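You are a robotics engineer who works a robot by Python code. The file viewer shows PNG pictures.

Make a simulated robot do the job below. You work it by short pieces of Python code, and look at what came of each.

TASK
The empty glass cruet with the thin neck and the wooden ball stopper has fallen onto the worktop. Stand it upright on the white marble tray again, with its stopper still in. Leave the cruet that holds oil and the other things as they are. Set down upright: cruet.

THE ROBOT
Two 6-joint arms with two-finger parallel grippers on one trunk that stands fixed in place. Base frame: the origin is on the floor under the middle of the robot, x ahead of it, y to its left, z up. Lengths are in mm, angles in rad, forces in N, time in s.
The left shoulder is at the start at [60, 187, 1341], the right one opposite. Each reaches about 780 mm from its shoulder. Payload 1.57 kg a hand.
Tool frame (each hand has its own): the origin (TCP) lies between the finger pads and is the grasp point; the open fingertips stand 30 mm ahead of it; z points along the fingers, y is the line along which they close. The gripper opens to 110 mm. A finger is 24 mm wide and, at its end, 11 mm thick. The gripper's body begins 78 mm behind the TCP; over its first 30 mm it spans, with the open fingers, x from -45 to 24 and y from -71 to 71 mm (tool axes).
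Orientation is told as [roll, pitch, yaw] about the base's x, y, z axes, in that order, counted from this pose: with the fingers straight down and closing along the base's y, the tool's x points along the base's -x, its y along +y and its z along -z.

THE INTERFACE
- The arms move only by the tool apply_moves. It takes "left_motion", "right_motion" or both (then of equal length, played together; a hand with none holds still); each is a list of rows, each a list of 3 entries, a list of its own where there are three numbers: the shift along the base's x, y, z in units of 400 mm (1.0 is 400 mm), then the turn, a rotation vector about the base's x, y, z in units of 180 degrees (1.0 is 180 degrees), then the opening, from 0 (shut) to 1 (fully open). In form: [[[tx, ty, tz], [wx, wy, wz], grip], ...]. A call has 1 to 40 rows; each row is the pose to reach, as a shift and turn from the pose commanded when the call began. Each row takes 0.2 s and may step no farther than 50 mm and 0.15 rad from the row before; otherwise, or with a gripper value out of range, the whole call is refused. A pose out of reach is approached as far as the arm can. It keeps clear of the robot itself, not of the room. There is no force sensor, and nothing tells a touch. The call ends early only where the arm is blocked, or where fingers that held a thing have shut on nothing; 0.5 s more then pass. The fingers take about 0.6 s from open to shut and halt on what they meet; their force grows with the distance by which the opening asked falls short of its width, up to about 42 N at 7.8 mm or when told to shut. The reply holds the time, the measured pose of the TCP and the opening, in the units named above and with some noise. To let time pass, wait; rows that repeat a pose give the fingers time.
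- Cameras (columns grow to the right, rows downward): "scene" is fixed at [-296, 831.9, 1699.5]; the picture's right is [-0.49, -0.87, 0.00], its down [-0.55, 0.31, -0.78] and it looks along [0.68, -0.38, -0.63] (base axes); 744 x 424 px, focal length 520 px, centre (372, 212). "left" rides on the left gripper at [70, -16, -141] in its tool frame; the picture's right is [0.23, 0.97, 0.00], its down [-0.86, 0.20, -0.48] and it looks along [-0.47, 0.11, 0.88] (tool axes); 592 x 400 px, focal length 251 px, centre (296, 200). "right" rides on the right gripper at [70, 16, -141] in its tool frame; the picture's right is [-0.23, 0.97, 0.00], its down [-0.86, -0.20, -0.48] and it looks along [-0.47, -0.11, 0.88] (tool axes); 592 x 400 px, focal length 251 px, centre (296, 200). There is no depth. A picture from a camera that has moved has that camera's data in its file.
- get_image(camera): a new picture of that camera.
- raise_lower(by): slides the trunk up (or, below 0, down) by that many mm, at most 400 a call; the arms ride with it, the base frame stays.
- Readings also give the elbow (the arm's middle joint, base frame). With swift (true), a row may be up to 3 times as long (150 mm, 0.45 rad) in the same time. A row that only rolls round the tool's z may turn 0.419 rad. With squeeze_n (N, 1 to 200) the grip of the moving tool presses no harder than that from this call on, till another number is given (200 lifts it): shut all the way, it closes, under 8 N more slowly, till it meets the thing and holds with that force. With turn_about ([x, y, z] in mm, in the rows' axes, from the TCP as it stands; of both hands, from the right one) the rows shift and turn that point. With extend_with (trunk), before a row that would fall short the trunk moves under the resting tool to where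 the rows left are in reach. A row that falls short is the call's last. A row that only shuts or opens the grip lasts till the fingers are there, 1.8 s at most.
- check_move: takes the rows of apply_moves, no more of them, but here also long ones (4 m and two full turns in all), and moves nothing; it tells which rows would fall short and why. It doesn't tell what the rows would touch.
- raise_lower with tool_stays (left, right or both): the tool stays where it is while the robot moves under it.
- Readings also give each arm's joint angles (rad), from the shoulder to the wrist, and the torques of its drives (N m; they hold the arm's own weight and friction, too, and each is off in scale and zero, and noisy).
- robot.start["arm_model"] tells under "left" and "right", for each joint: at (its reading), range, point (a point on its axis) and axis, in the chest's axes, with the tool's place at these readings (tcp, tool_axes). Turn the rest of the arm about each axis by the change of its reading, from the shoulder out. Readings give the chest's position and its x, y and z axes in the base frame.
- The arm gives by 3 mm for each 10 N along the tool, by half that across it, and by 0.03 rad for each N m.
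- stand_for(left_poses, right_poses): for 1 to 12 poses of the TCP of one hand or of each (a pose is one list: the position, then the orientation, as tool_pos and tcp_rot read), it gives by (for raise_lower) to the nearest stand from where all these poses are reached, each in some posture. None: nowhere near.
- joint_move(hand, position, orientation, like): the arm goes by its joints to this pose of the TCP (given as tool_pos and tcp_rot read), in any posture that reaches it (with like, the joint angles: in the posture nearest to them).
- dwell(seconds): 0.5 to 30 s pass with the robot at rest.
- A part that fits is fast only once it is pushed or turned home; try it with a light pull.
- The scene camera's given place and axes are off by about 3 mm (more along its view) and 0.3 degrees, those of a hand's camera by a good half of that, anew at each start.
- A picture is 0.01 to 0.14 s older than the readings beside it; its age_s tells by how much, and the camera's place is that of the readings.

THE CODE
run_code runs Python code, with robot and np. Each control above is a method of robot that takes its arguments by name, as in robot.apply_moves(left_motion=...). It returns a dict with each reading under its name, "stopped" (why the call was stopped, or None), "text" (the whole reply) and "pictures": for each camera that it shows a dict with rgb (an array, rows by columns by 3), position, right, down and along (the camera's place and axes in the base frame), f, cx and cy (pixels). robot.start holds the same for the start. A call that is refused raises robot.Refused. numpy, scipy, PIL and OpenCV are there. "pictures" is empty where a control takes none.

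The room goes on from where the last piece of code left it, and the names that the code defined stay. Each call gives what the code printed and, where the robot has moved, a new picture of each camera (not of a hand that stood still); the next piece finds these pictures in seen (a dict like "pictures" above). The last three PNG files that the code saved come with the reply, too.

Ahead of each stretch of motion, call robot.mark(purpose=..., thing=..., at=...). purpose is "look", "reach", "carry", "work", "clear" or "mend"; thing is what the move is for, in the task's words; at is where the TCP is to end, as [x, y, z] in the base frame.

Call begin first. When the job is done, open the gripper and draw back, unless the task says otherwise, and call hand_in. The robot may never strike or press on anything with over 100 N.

Request:
begin()

```text
The code runs in /workdir/runs/start0.
time: 0.0
left_tool_pos: [283.7, 360.2, 1314.1]
left_tcp_rot: [-0.001, -0.001, 0.001]
left_width: 110.1
left_joint angles: [0.653, 0.016, 0.0, 1.958, 0.0, 1.168, -0.653]
left_joint torques: [-0.33, -5.75, 0.46, -4.1, 0.01, 0.07, 0.0]
left_elbow: [89.4, 210.3, 1625.0]
right_tool_pos: [404.1, 33.6, 1314.0]
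right_tcp_rot: [-0.001, 0.0, 0.0]
right_width: 110.0
right_joint angles: [-0.569, 0.459, 0.0, 1.344, 0.0, 1.339, 0.567]
right_joint torques: [-0.17, -6.75, 0.44, -5.16, -0.11, 0.02, -0.03]
right_elbow: [190.9, -102.4, 1580.7]
trunk travel left (down, up): [-869.0, 121.0]
chest position: [1.3, 0.3, 1340.7]
chest axes: [[1.0, 0.0004, -0.0007], [-0.0004, 1.0, -0.001], [0.0007, 0.001, 1.0]]
at 0 s; pictures: scene, right, left
```

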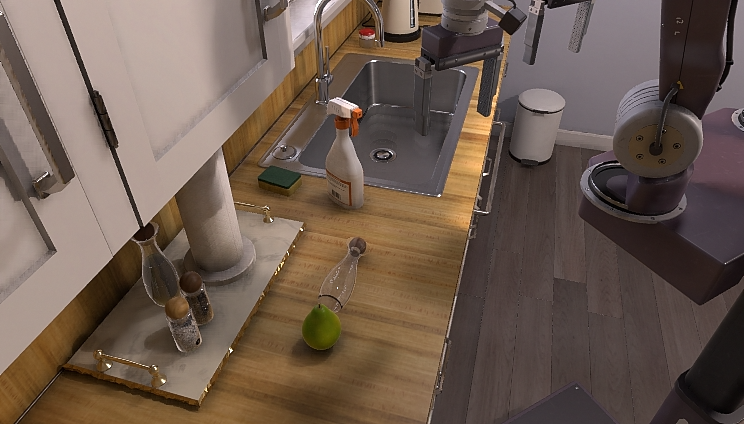

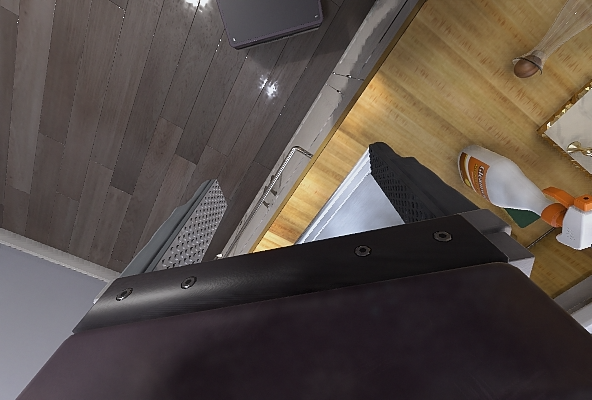

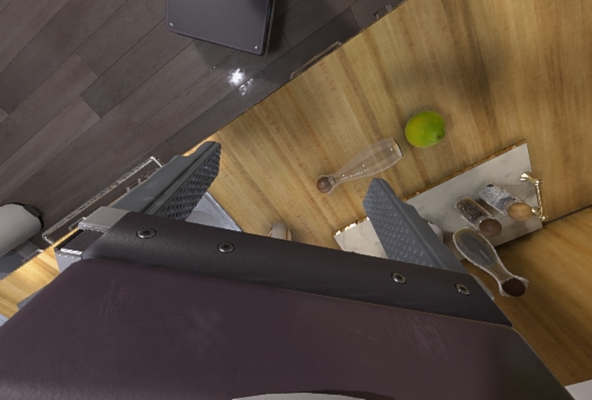

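```python
from PIL import Image
import cv2, json
S=robot.start
print(S.keys())
for k,v in S['pictures'].items():
    print(k,{a:(b if a!='rgb' else b.shape) for a,b in v.items()})
print(S['arm_model'])
print(S['text'])
def crop(p,box,s,name):
    im=Image.fromarray(p['rgb'].astype(np.uint8)).crop(box)
    im=im.resize((im.width*s,im.height*s),Image.BICUBIC); im.save(name)
P0=S['pictures']
crop(P0['scene'],(40,130,400,424),4,'a.png')
crop(P0['left'],(300,90,592,320),5,'b.png')
crop(P0['right'],(430,0,592,260),5,'c.png')
```

```text
dict_keys(['stopped', 'text', 'time', 'left_tool_pos', 'left_tcp_rot', 'left_width', 'left_joint angles', 'left_joint torques', 'left_elbow', 'right_tool_pos', 'right_tcp_rot', 'right_width', 'right_joint angles', 'right_joint torques', 'right_elbow', 'trunk travel left (down, up)', 'chest position', 'chest axes', 'pictures', 'arm_model'])
scene {'position': array([-296. ,  831.9, 1699.5]), 'right': array([-0.4862, -0.8738,  0.    ]), 'down': array([-0.5509,  0.3066, -0.7762]), 'along': array([ 0.6783, -0.3774, -0.6305]), 'f': 519.9, 'cx': 372.0, 'cy': 212.0, 'age_s': 0.091, 'rgb': (424, 744, 3)}
right {'position': array([ 336.8,   51.3, 1455.8]), 'right': array([ 0.2256,  0.9742, -0.0012]), 'down': array([ 0.8561, -0.1977,  0.4776]), 'along': array([ 0.465 , -0.1088, -0.8786]), 'f': 250.9, 'cx': 296.0, 'cy': 200.0, 'age_s': 0.1, 'rgb': (400, 592, 3)}
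left {'position': array([ 216. ,  344.5, 1455.6]), 'right': array([-0.2296,  0.9733, -0.0017]), 'down': array([0.8553, 0.2025, 0.4771]), 'along': array([ 0.4646,  0.1081, -0.8789]), 'f': 250.9, 'cx': 296.0, 'cy': 200.0, 'age_s': 0.078, 'rgb': (400, 592, 3)}
{'left': {'at': [0.65293, 0.01606, 0.0, 1.95826, -0.00017, 1.1671, -0.6524], 'range': [[-2.25147, 2.25147], [-0.31416, 2.70526], [0.0, 0.0], [0.03491, 2.56563], [-2.86234, 2.86234], [-0.95993, 2.00713], [-3.00197, 3.00197]], 'point': [[59.1, 186.1, -99.4], [59.1, 186.0, 0.6], [60.1, 186.8, 86.3], [89.1, 208.8, 285.7], [158.2, 261.7, 284.9], [283.1, 357.2, 218.0], [283.2, 357.3, 148.0]], 'axis': [[-0.0007, -0.001, 1.0], [-0.6075, 0.7944, 0.0004], [0.0, 0.0, 0.0], [-0.6075, 0.7944, 0.0004], [-0.7308, -0.5591, 0.3916], [-0.6074, 0.7944, 0.0005], [-0.0007, -0.0011, 1.0]], 'slides': [False, False, False, False, False, False, False], 'tcp': [283.3, 357.5, -25.0], 'tool_axes': [[-1.0, -0.0004, -0.0007], [-0.0004, 1.0, 0.0011], [0.0007, 0.0011, -1.0]]}, 'right': {'at': [-0.5681, 0.4585, 0.0, 1.34408, -0.00017, 1.33902, 0.56776], 'range': [[-2.25147, 2.25147], [-0.31416, 2.70526], [0.0, 0.0], [0.03491, 2.56563], [-2.86234, 2.86234], [-0.95993, 2.00713], [-3.00197, 3.00197]], 'point': [[59.1, -188.6, -99.8], [59.1, -188.7, 0.2], [91.0, -168.4, 77.1], [190.7, -104.8, 241.8], [263.2, -58.6, 255.9], [403.4, 30.9, 216.8], [403.4, 31.0, 146.8]], 'axis': [[0.0007, 0.001, -1.0], [-0.5381, 0.8429, 0.0005], [0.0, 0.0, 0.0], [-0.5381, 0.8429, 0.0005], [0.8205, 0.5239, -0.2287], [-0.5381, 0.8429, 0.0004], [0.0007, 0.0009, -1.0]], 'slides': [False, False, False, False, False, False, False], 'tcp': [403.6, 31.2, -26.2], 'tool_axes': [[-1.0, -0.0004, -0.0007], [-0.0004, 1.0, 0.0009], [0.0007, 0.0009, -1.0]]}}
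time: 0.0
left_tool_pos: [283.7, 360.2, 1314.1]
left_tcp_rot: [-0.001, -0.001, 0.001]
left_width: 110.1
left_joint angles: [0.653, 0.016, 0.0, 1.958, 0.0, 1.168, -0.653]
left_joint torques: [-0.33, -5.75, 0.46, -4.1, 0.01, 0.07, 0.0]
left_elbow: [89.4, 210.3, 1625.0]
right_tool_pos: [404.1, 33.6, 1314.0]
right_tcp_rot: [-0.001, 0.0, 0.0]
right_width: 110.0
right_joint angles: [-0.569, 0.459, 0.0, 1.344, 0.0, 1.339, 0.567]
right_joint torques: [-0.17, -6.75, 0.44, -5.16, -0.11, 0.02, -0.03]
right_elbow: [190.9, -102.4, 1580.7]
trunk travel left (down, up): [-869.0, 121.0]
chest position: [1.3, 0.3, 1340.7]
chest axes: [[1.0, 0.0004, -0.0007], [-0.0004, 1.0, -0.001], [0.0007, 0.001, 1.0]]
at 0 s; pictures: a.png, b.png, c.png
```

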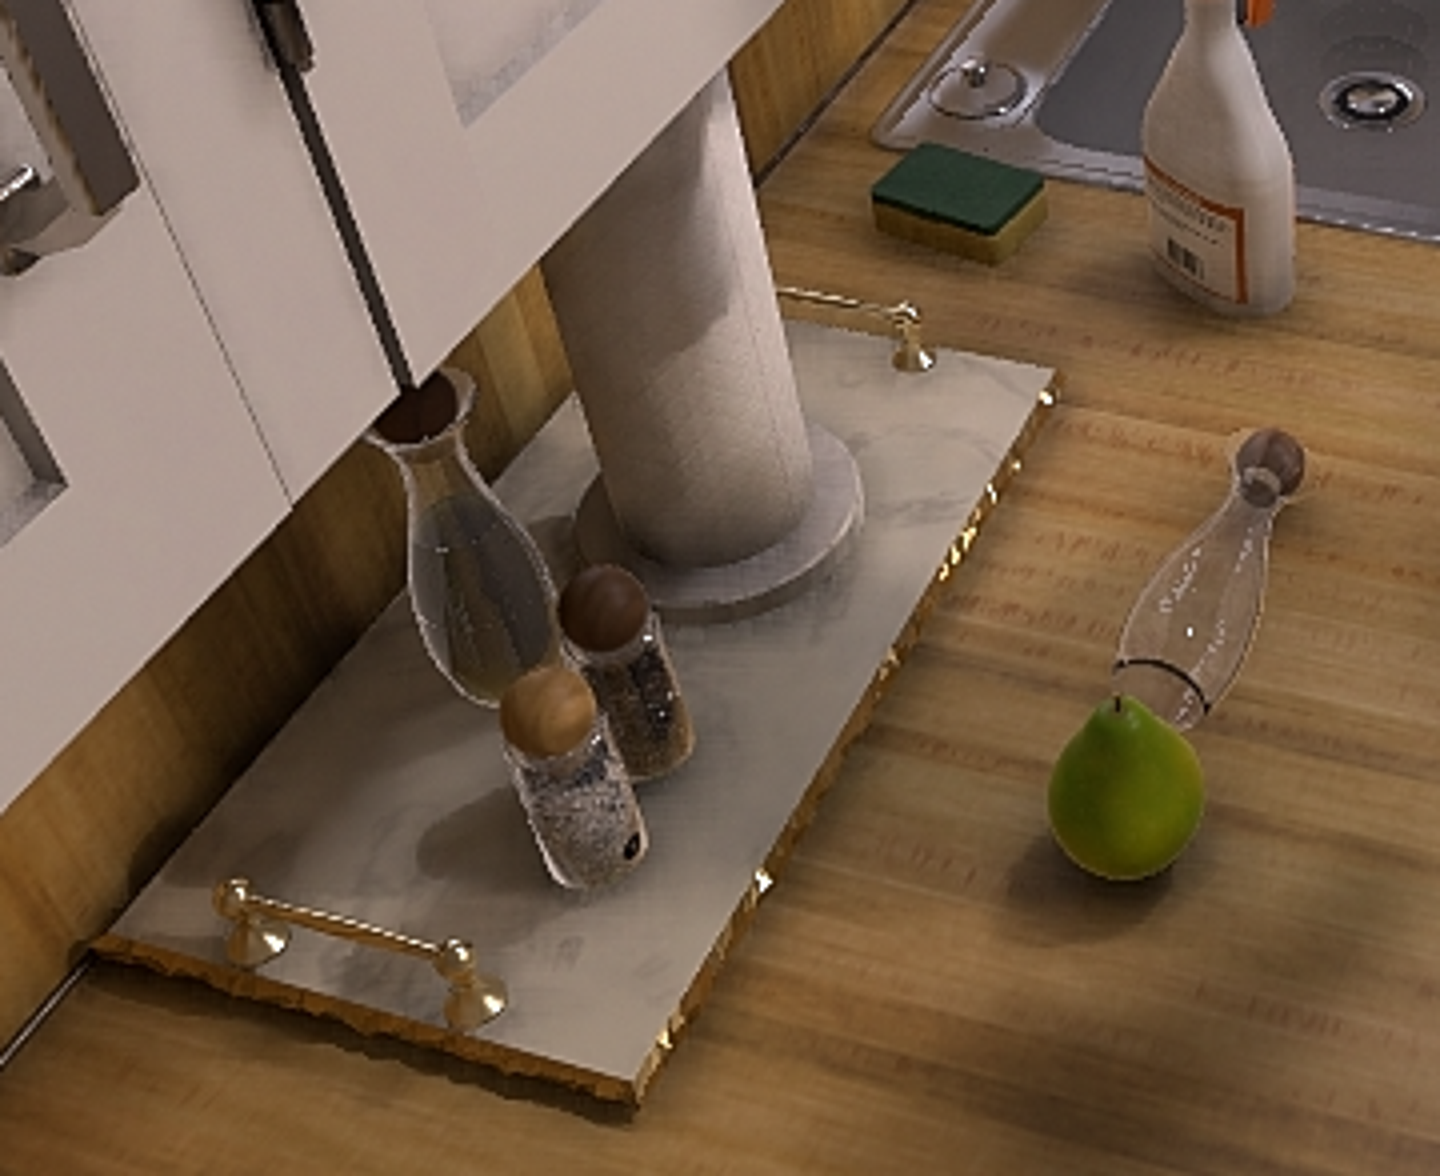

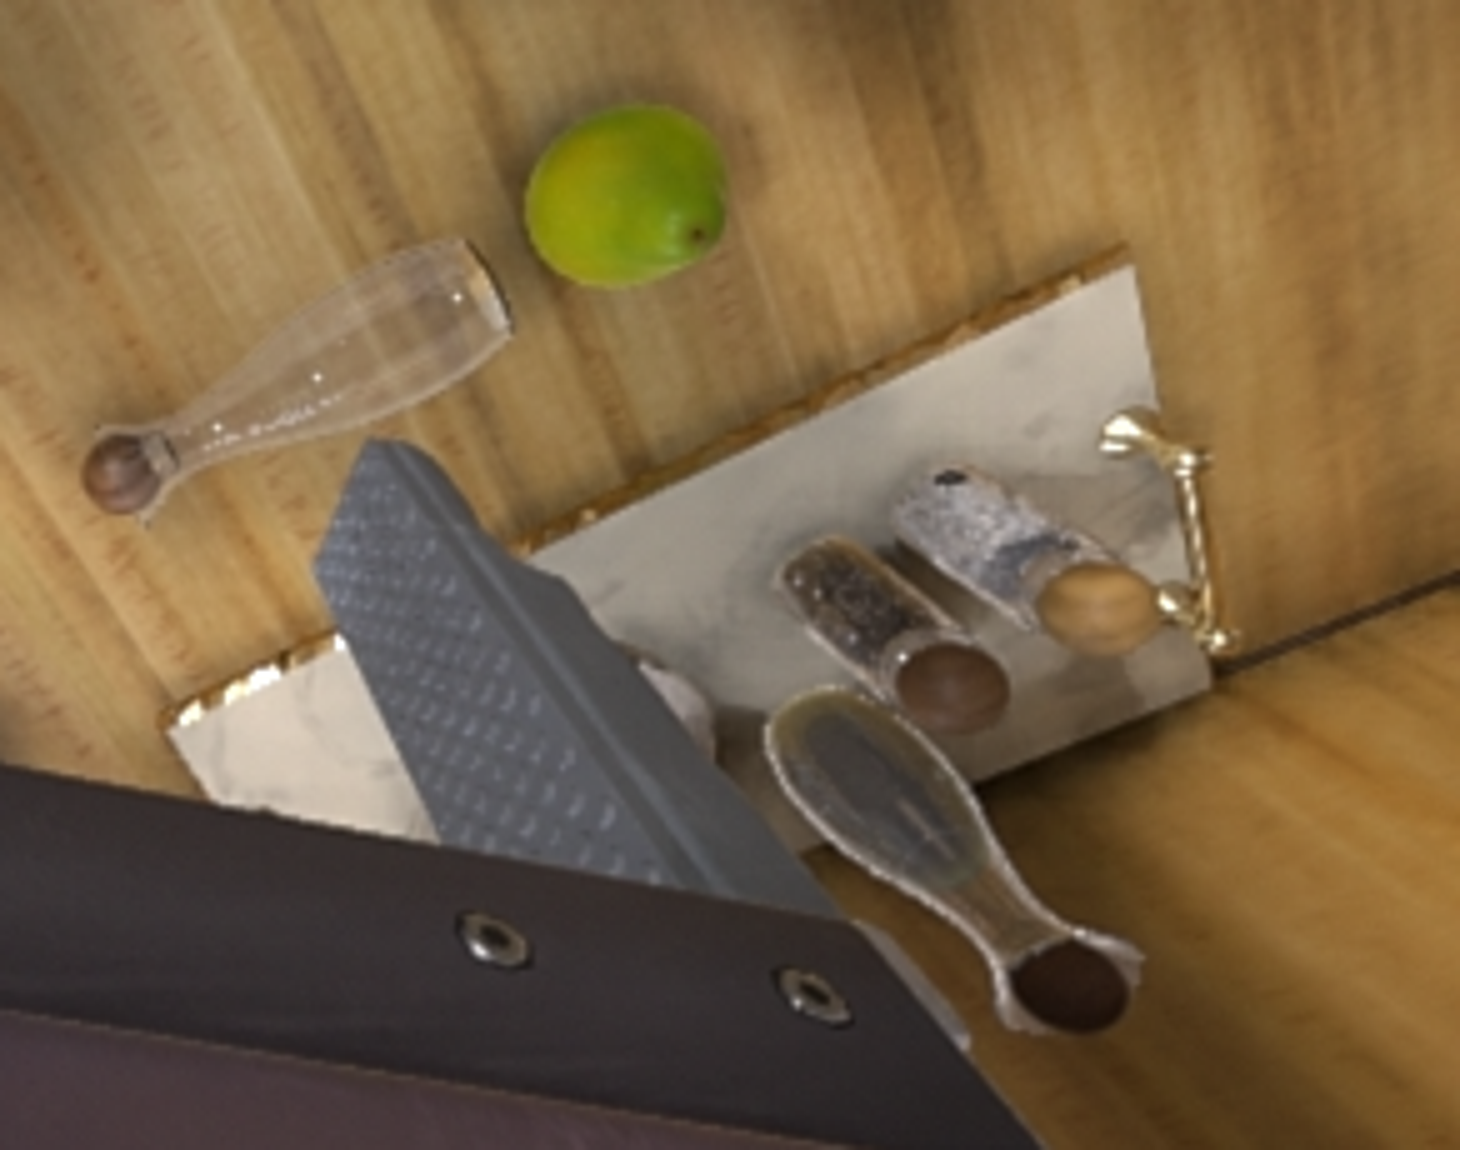

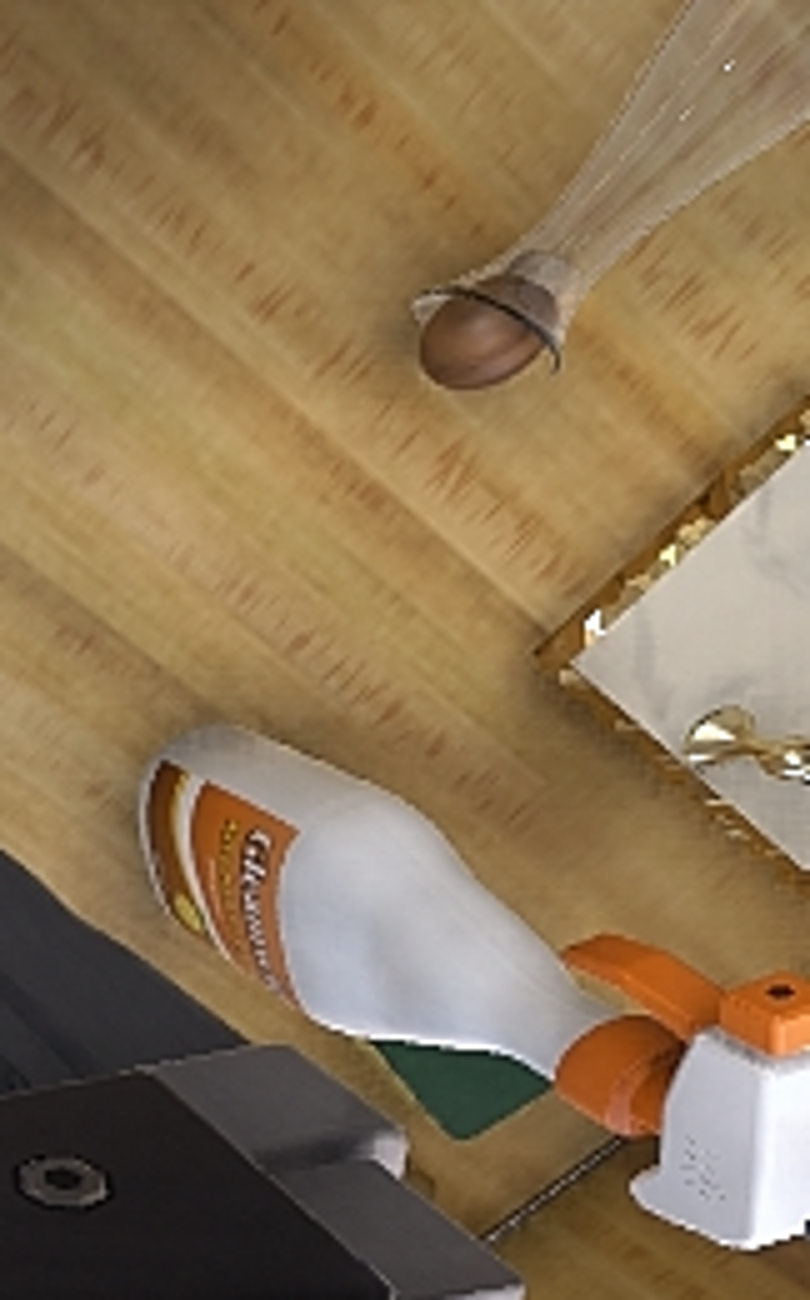

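```python
np.set_printoptions(precision=1,suppress=True)
def ray(p,uv):
    d=p['along']+p['right']*(uv[0]-p['cx'])/p['f']+p['down']*(uv[1]-p['cy'])/p['f']
    return np.array(p['position'],float),d/np.linalg.norm(d)
def tri(obs):
    A=np.zeros((3,3));b=np.zeros(3);rs=[]
    for p,uv in obs:
        o,d=ray(p,uv);M=np.eye(3)-np.outer(d,d);A+=M;b+=M@o;rs.append((o,M))
    x=np.linalg.solve(A,b)
    return x,np.array([np.linalg.norm(M@(x-o)) for o,M in rs])
def onz(p,uv,z):
    o,d=ray(p,uv);return o+d*(z-o[2])/d[2]
def proj(p,X):
    v=np.asarray(X,float)-p['position'];w=v@p['along']
    return np.stack([p['cx']+p['f']*(v@p['right'])/w,p['cy']+p['f']*(v@p['down'])/w],-1)
s=lambda x,y:(P0['scene'],(40+x/4,130+y/4))
l=lambda x,y:(P0['left'],(300+x/5,90+y/5))
r=lambda x,y:(P0['right'],(430+x/5,y/5))
for n,o in dict(ball=[s(1271,462),l(121,474),r(485,333)],
 trayFarFront=[s(1054,370),l(166,731),r(573,662)],
 trayFarFrontLow=[s(1060,390),l(157,717),r(535,657)],
 trayNearFront=[s(637,1082),l(1133,265)],trayNearFrontLow=[s(638,1106),l(1126,243)],trayNearBack=[s(105,933),l(1212,685)],
 pearstem=[s(1118,706),l(697,236)],pear=[s(1126,800),l(620,195)],
 salt=[s(548,710),l(1098,607)],pepper=[s(605,607),l(951,687)],oil=[s(415,405),l(1072,985)],
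 base=[s(1160,700),l(487,287)],
 hpost1=[s(455,957),l(1189,459)],hpost2=[s(233,897),l(1213,640)],hfar=[s(906,320),r(795,762)],
 ).items():
    print(n,*tri(o))
crop(P0['scene'],(290,220,390,360),9,'a.png')
crop(P0['left'],(305,100,455,210),9,'b.png')
crop(P0['scene'],(0,0,744,424),2,'c.png')
```

```text
ball [436.2 459.8 939.3] [0.8 1.4 1.2]
trayFarFront [575.9 526.9 929.1] [0.3 0.6 0.3]
trayFarFrontLow [577.4 524.6 913.2] [1.4 1.6 0.2]
trayNearFront [246.6 853.  928.6] [1.4 1.4]
trayNearFrontLow [240.7 854.8 918.9] [0.3 0.3]
trayNearBack [ 426.8 1034.7  928.9] [0.5 0.5]
pearstem [ 269.7  621.6 1004. ] [0.3 0.3]
pear [269.3 622.2 940.4] [0.2 0.2]
salt [ 365.7  837.6 1025.7] [0.2 0.2]
pepper [ 412.9  802.2 1026.4] [0.2 0.2]
oil [ 491.3  847.9 1104.3] [0.4 0.4]
base [315.8 584.3 941.3] [1.6 1.6]
hpost1 [314.2 901.8 961.4] [0.3 0.3]
hpost2 [392.4 978.2 958.8] [0.2 0.2]
hfar [624.6 594.7 959.8] [1.4 1.4]
at 0 s; pictures: a.png, b.png, c.png
```

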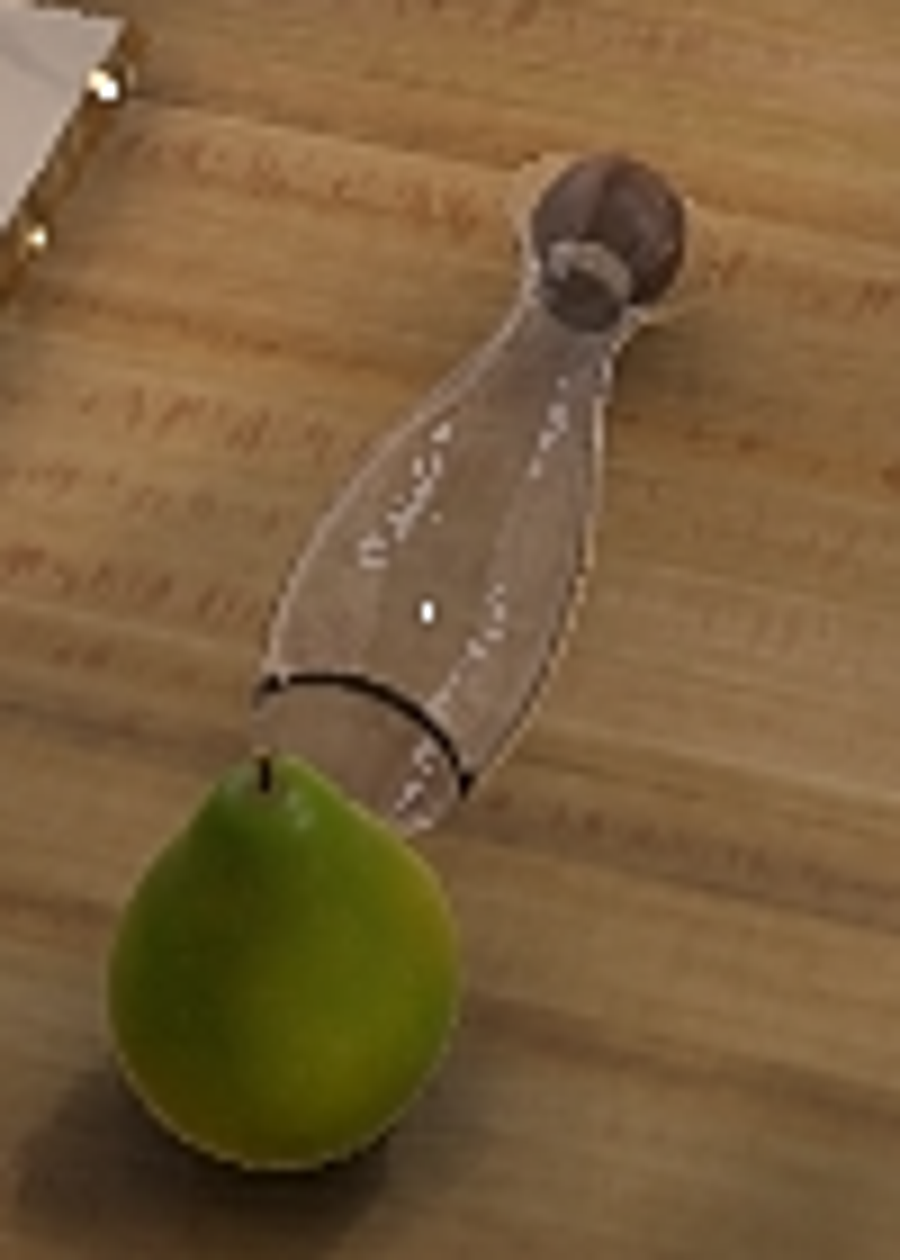

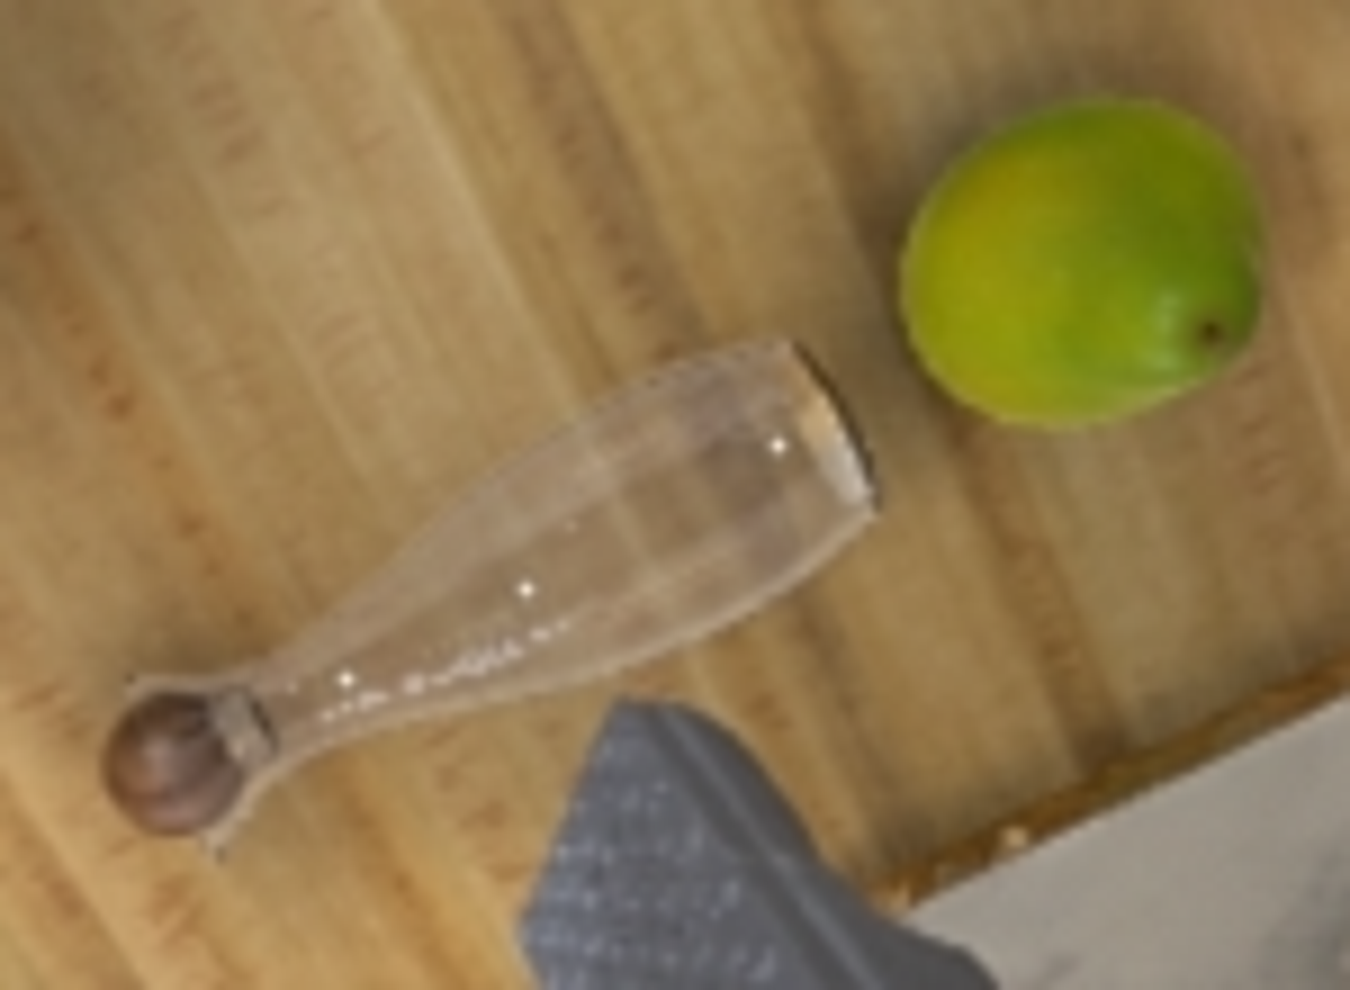

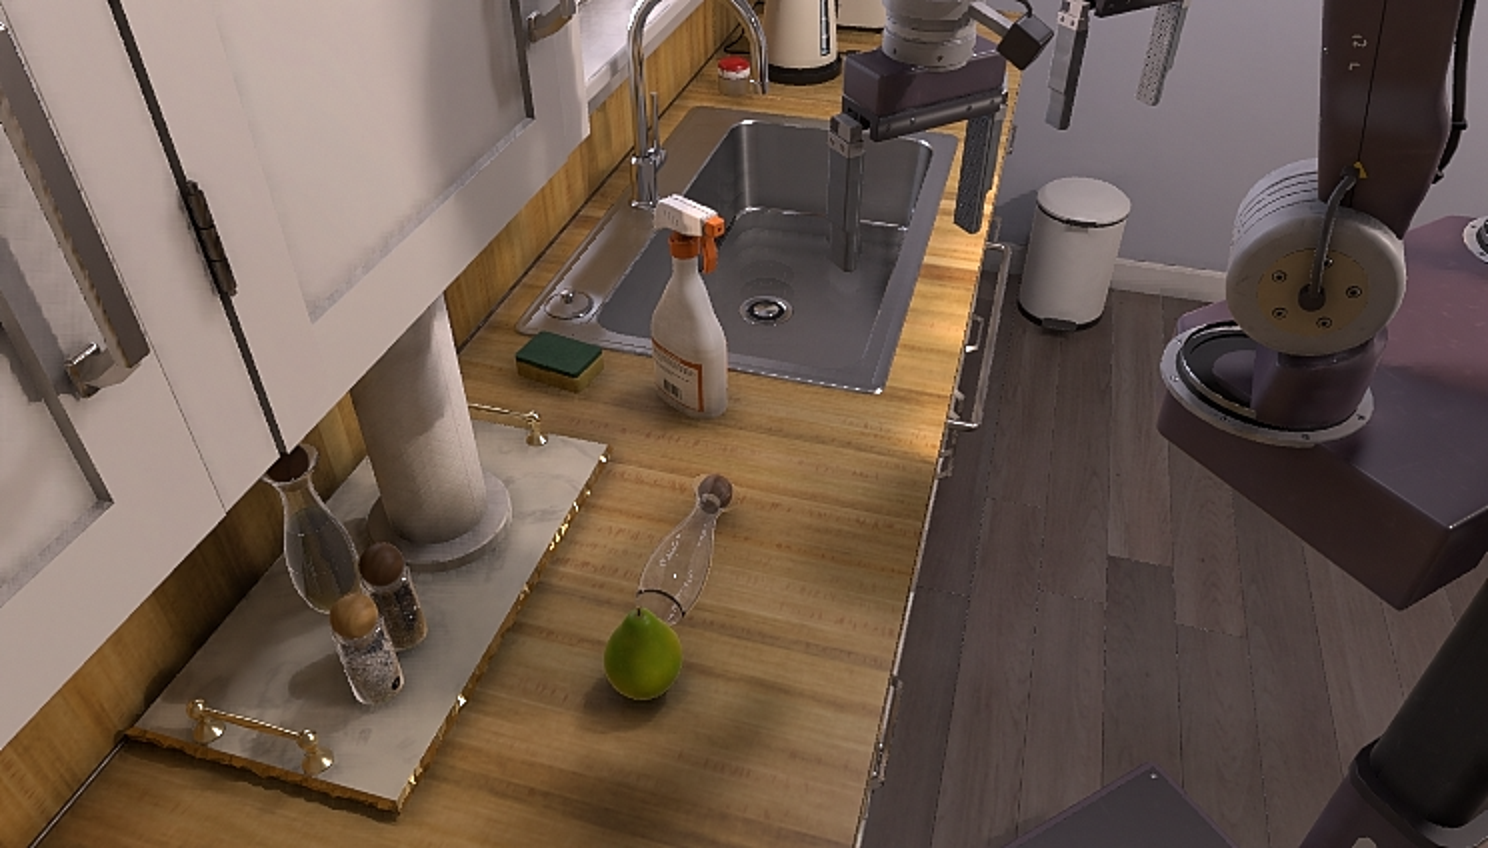

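```python
from PIL import ImageDraw
U=np.array([0.7105,-0.7036,0]);U/=np.linalg.norm(U);N=np.array([-U[1],U[0],0]);Z=np.array([0,0,1.])
C=lambda u,n,z:u*U+n*N+z*Z
un=lambda X:np.array([X@U,X@N,X[2]])
def ortho(p,z,ur,nr,k=2):
    uu,nn=np.meshgrid(np.arange(ur[0],ur[1],1/k),np.arange(nr[1],nr[0],-1/k))
    X=uu[...,None]*U+nn[...,None]*N+z*Z
    m=(proj(p,X)-0.5).astype(np.float32)
    im=Image.fromarray(cv2.remap(p['rgb'].astype(np.uint8),m[...,0],m[...,1],cv2.INTER_CUBIC))
    d=ImageDraw.Draw(im,'RGBA')
    for u in range(int(np.ceil(ur[0]/50))*50,ur[1],50):
        d.line([((u-ur[0])*k,0),((u-ur[0])*k,im.height)],fill=(0,255,255,70));d.text(((u-ur[0])*k+2,2),str(u),fill='cyan')
    for n in range(int(np.ceil(nr[0]/50))*50,nr[1],50):
        d.line([(0,(nr[1]-n)*k),(im.width,(nr[1]-n)*k)],fill=(0,255,255,70));d.text((2,(nr[1]-n)*k+2),str(n),fill='cyan')
    return im
ortho(P0['scene'],929,(-480,250),(350,1100),2).save('a.png')
ortho(P0['left'],929,(-480,250),(350,1100),2).save('b.png')
ortho(P0['left'],940,(-220,30),(580,690),6).save('c.png')
sc=P0['scene']
for uv in [(0,375),(143,227),(293,68)]:
    print('cab',[un(onz(sc,uv,z)) for z in (1300,1370,1420)])
print('edge',un(onz(sc,(428,420),914)),un(onz(sc,(474,210),914)))
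print('wall',un(onz(sc,(20,420),914)),un(onz(sc,(240,165),914)))
print('spray top',un(tri([(sc,(357,113)),r(785,992)])[0]))
```

```text
cab [array([-629.1,  769.1, 1300. ]), array([-658.3,  701.4, 1370. ]), array([-679.1,  653.1, 1420. ])]
cab [array([-421.6,  767.3, 1300. ]), array([-487.2,  700. , 1370. ]), array([-534. ,  651.8, 1420. ])]
cab [array([  45.4,  769.8, 1300. ]), array([-102.,  702., 1370.]), array([-207.3,  653.6, 1420. ])]
edge [-350.3  414.1  914. ] [209.1 408.9 914. ]
wall [-526.7 1044.9  914. ] [ 233.3 1040.3  914. ]
spray top [ 136.7  675.1 1171.2]
at 0 s; pictures: a.png, b.png, c.png
```

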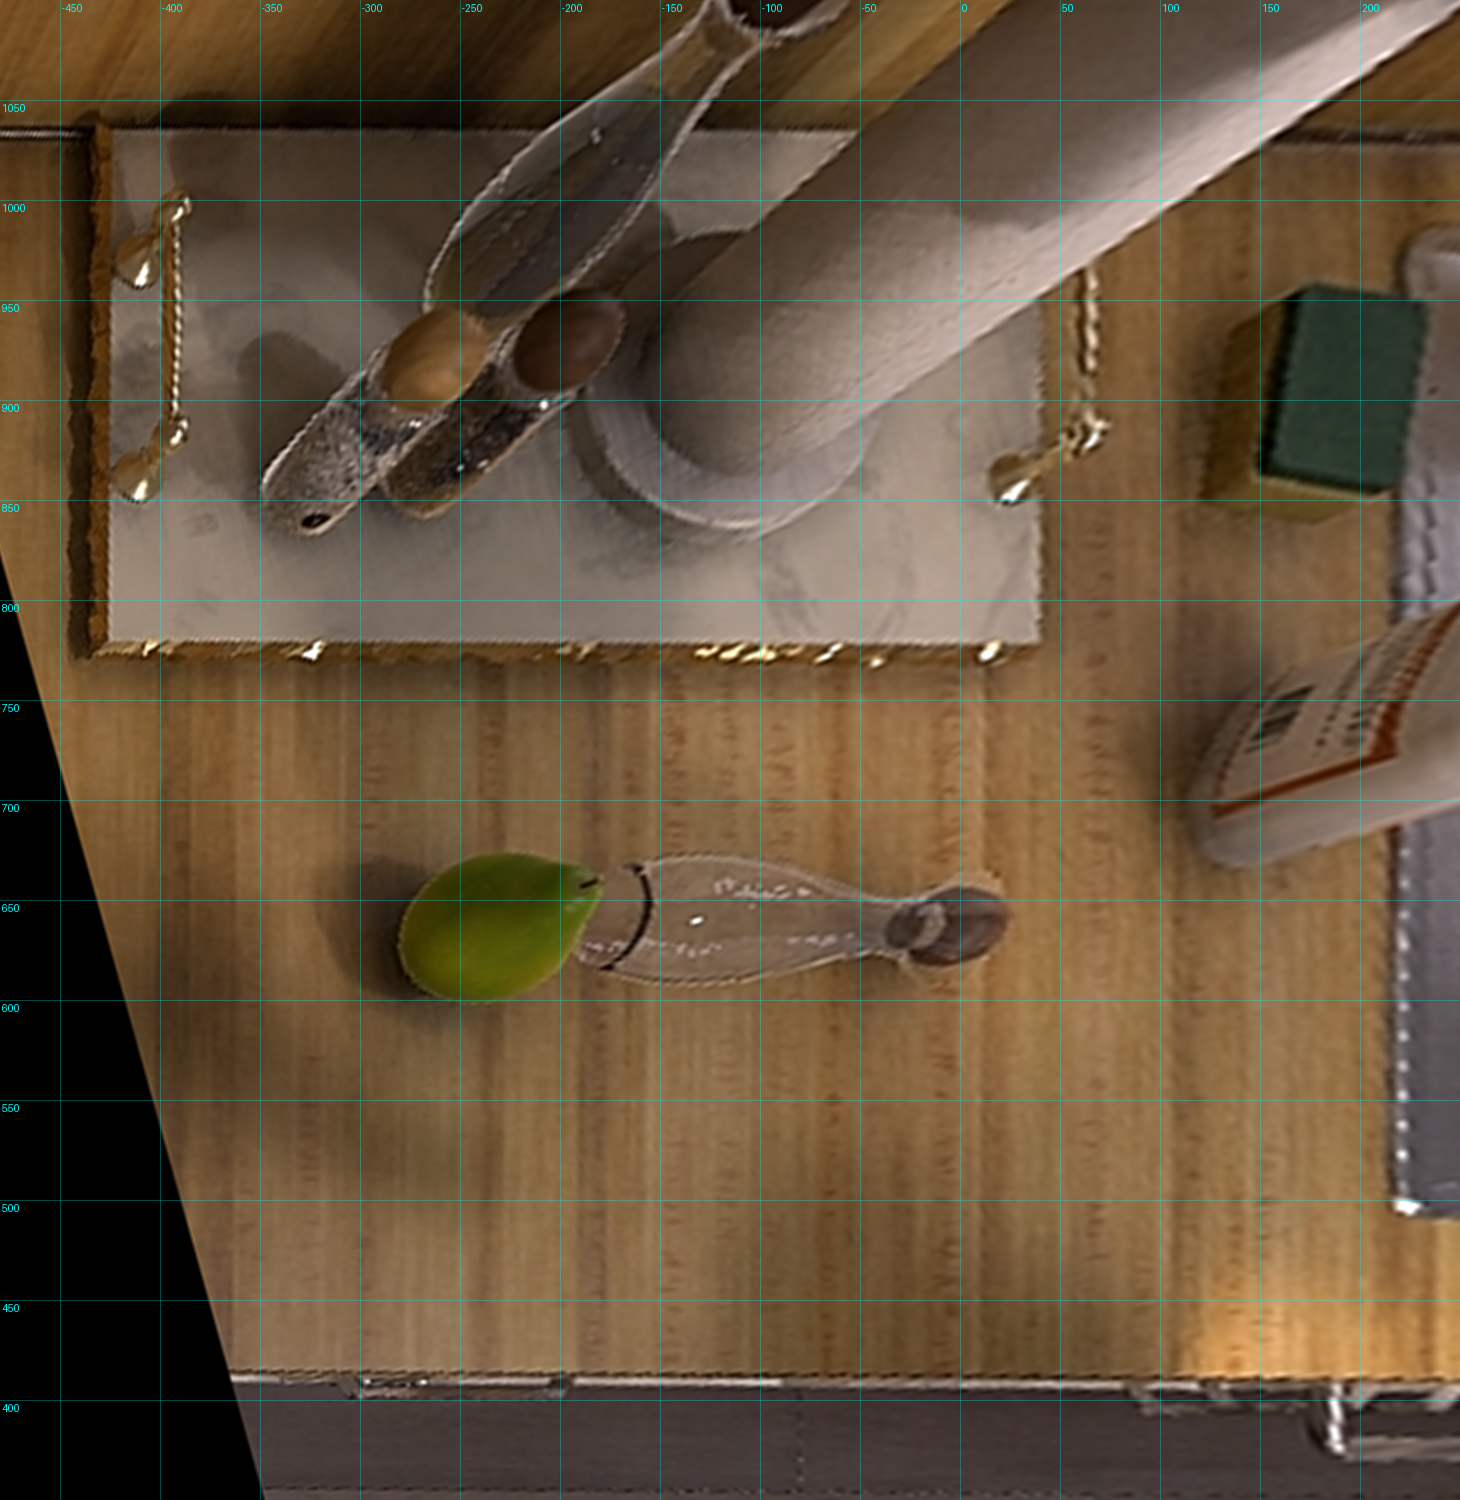

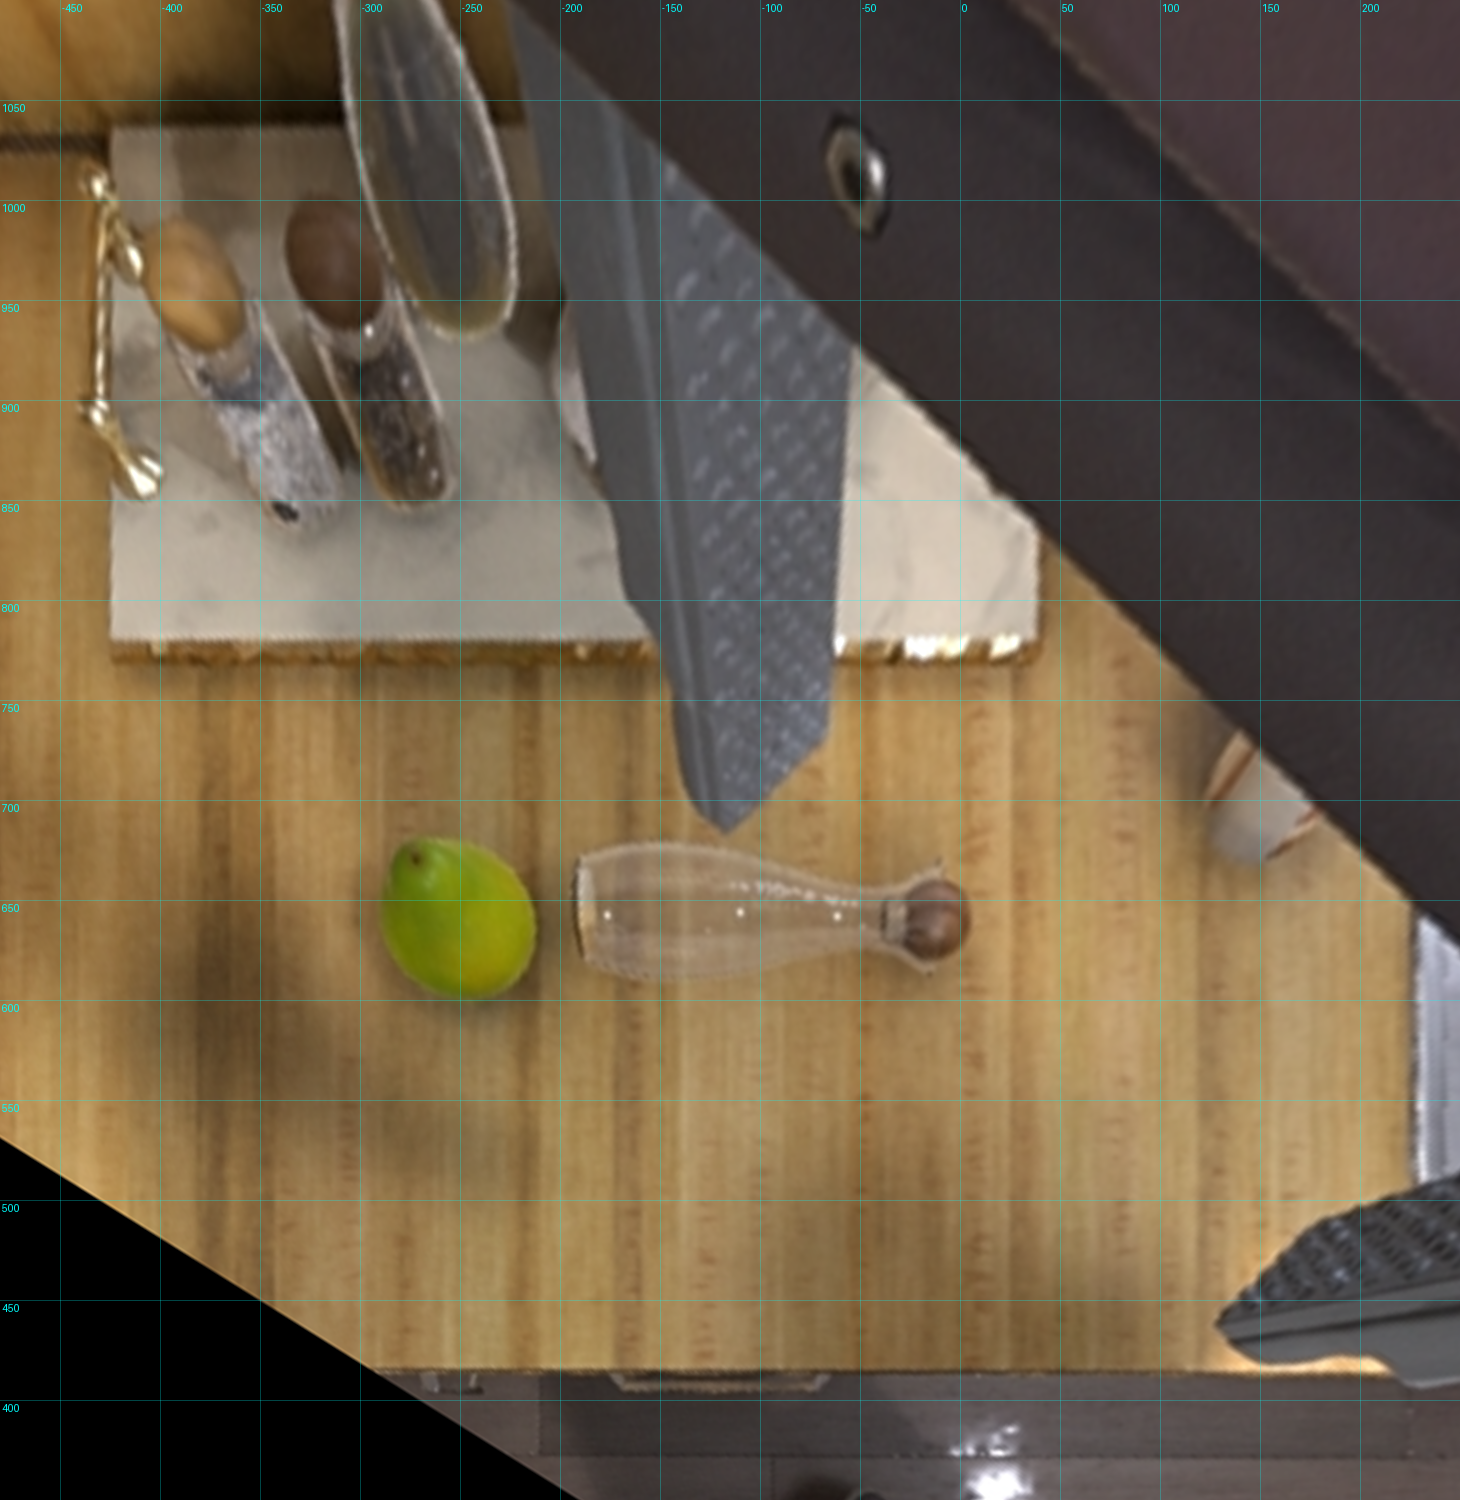

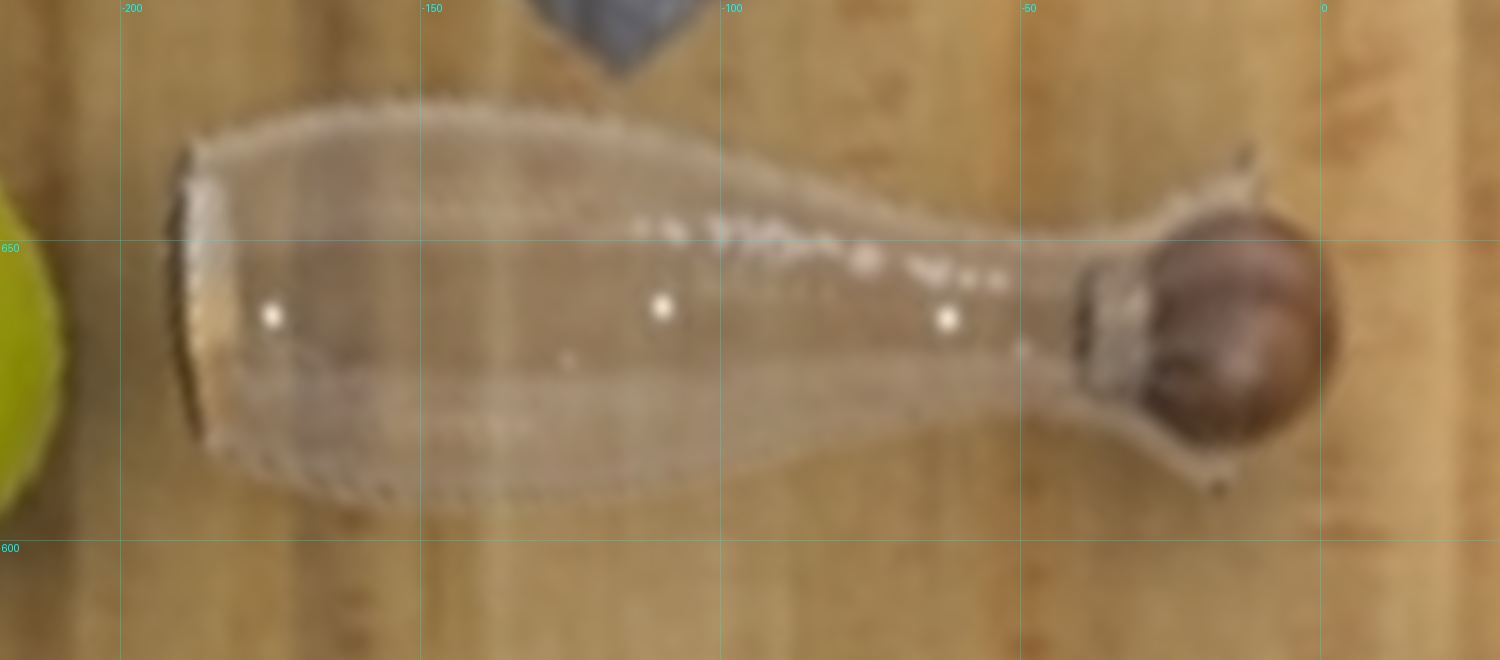

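```python
from scipy.optimize import least_squares
from scipy.interpolate import PchipInterpolator, CubicSpline
from scipy.spatial.transform import Rotation as Ro, Slerp
def orth_arr(p,z,ur,nr,k=1):
    uu,nn=np.meshgrid(np.arange(ur[0],ur[1],1/k),np.arange(nr[1],nr[0],-1/k))
    X=uu[...,None]*U+nn[...,None]*N+z*Z
    m=(proj(p,X)-0.5).astype(np.float32)
    g=cv2.remap(p['rgb'].astype(np.float32).mean(2),m[...,0],m[...,1],cv2.INTER_CUBIC)
    g=cv2.GaussianBlur(g,(0,0),1.5)-cv2.GaussianBlur(g,(0,0),8);return (g-g.mean())/g.std()
for a,b,ur,nr in [('scene','left',(-200,60),(470,580)),('scene','right',(-60,150),(450,580)),('left','right',(-60,80),(450,580)),('scene','left',(-400,-180),(700,750))]:
    zs=np.arange(900,930,0.5);cs=[(orth_arr(P0[a],z,ur,nr)*orth_arr(P0[b],z,ur,nr)).mean() for z in zs]
    print(a,b,zs[np.argmax(cs)],max(cs))
# silhouette points
sil_s=[(268,660),(283,600),(320,528),(375,452),(440,390),(500,335),(612,365),(603,430),(602,500),(590,580),(555,670),(510,745)]
sil_l=[(740,341),(680,357),(600,402),(500,468),(400,553),(320,630),(270,663),(330,748),(420,722),(520,700),(620,671),(720,628),(800,578),(850,538)]
obs=[(P0['scene'],(290+x/9,220+y/9)) for x,y in sil_s]+[(P0['left'],(305+x/9,100+y/9)) for x,y in sil_l]
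ball=tri([(P0['scene'],(290+609/9,220+231/9)),(P0['left'],(305+175/9,100+763/9)),r(487,332)]);print(un(ball[0]),ball[1]);ball=ball[0]
ks=np.array([0,20,45,75,105,135,150.])
def sr(B,a,p,uv,prof):
    o,d=ray(p,uv);t0=(B+a*70-o)@d
    X=o+d*(t0+np.linspace(-130,130,1041))[:,None];v=X-B;ss=v@a
    rr=np.linalg.norm(v-ss[:,None]*a,axis=1)
    return np.min(rr-prof(np.clip(ss,0,150))+np.maximum(0,-ss)+np.maximum(0,ss-150))
def res(x):
    B=C(-187,x[0],x[1]);a=ball-B;a/=np.linalg.norm(a);prof=CubicSpline(ks,x[2:])
    return [sr(B,a,p,uv,prof) for p,uv in obs]+[0.3*(x[2]-23),0.3*(x[-1]-14)]
f=least_squares(res,[638,944,23,28,30,27,19,13,14]);print(f.x,f.fun)
```

```text
scene left 911.0 0.90725225
scene right 910.0 0.56209016
left right 907.0 0.46103832
scene left 910.5 0.9586142
[-14.2 633.8 939.3] [0.7 1.4 1.1]
[632.9 952.9  21.8  28.4  29.7  26.6  19.   12.5  13.1] [ 0.4 -0.2 -1.  -1.7 -2.3 -1.9  1.2  0.3  0.7  1.1  0.5  0.7 -0.3  0.3
 -0.8 -1.1 -0.9 -1.9 -1.9  2.5  2.6  2.1  1.5  0.9 -0.5 -0.6 -0.4 -0.3]
at 0 s; pictures: none, as the robot has not moved
```

```python
sil_r=[(686,5),(640,70),(590,155),(545,217),(590,288),(650,235),(730,178),(800,132)]
obs3=obs+[r(*q) for q in sil_r]
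def res(x,ob):
    B=C(-187,x[0],x[1]);a=C(-14,x[2],x[3])-B;a/=np.linalg.norm(a);prof=CubicSpline(ks,x[4:])
    return [sr(B,a,p,uv,prof) for p,uv in ob]+[0.3*(x[4]-23),0.3*(x[-1]-14)]
for ob in (obs,obs3):
    f=least_squares(res,[638,944,634,939,23,28,30,27,19,13,14],args=(ob,));print(f.x,f.fun)
# same with heights tied to the worktop
for zb,zt in [(942,936),(940.5,940.5),(941,939)]:
    f2=least_squares(lambda y:res(np.r_[y[0],zb,y[1],zt,y[2:]],obs3),[638,634,23,28,30,27,19,13,14]);print(zb,zt,f2.x,np.std(f2.fun))
# average several still pictures
def avg(cam,n=6):
    ps=[robot.get_image(camera=cam)['pictures'][cam] for _ in range(n)]
    p=dict(ps[0]);p['rgb']=np.mean([q['rgb'].astype(float) for q in ps],0)
    for k in ('position','right','down','along'):p[k]=np.mean([q[k] for q in ps],0)
    return p
PA={c:avg(c) for c in ('scene','left','right')}
for c in PA:print(c,PA[c]['position'],np.round(PA[c]['along']*1000,1))
ortho(PA['scene'],940,(-220,30),(580,690),6).save('a.png')
ortho(PA['left'],940,(-220,30),(580,690),6).save('b.png')
ortho(PA['right'],940,(-220,30),(580,690),6).save('c.png')
```

```text
[633.5 949.7 631.6 948.3  22.   28.4  29.7  26.3  18.2  12.4  13.9] [ 0.3 -0.  -0.9 -1.8 -2.8 -2.9  1.   0.2  0.7  1.1  0.4  0.2 -0.7  0.
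 -0.9 -0.8  0.2 -0.6 -0.8  1.2  2.3  2.1  1.5  1.1  0.   0.  -0.3 -0. ]
[632.2 952.8 639.9 928.5  21.8  28.4  29.9  27.7  21.1  13.   15.8] [ 0.5 -0.1 -1.1 -2.2 -3.1 -2.1  1.1  1.9  1.2  1.5  0.5  0.2 -0.7 -0.
 -1.1 -1.8 -2.4 -1.6 -2.   1.6  1.3  0.4  1.1  1.2  0.1 -0.   1.3  0.9
  0.6  0.8 -0.3  1.9  0.1  0.5 -0.3  0.5]
942 936 [636.7 636.4  23.4  28.3  30.1  27.9  20.6  13.3  14.1] 1.4348320525169687
940.5 940.5 [637.4 634.2  23.5  28.3  30.1  27.9  20.3  13.2  13.2] 1.4404738827476744
941 939 [637.2 634.9  23.5  28.3  30.1  27.9  20.4  13.3  13.5] 1.4319908774860224
scene [-296.   831.9 1699.5] [ 678.3 -377.4 -630.5]
left [ 216.   344.5 1455.6] [ 464.6  108.1 -878.9]
right [ 336.8   51.3 1455.8] [ 465.  -108.8 -878.6]
at 0 s; pictures: a.png, b.png, c.png
```

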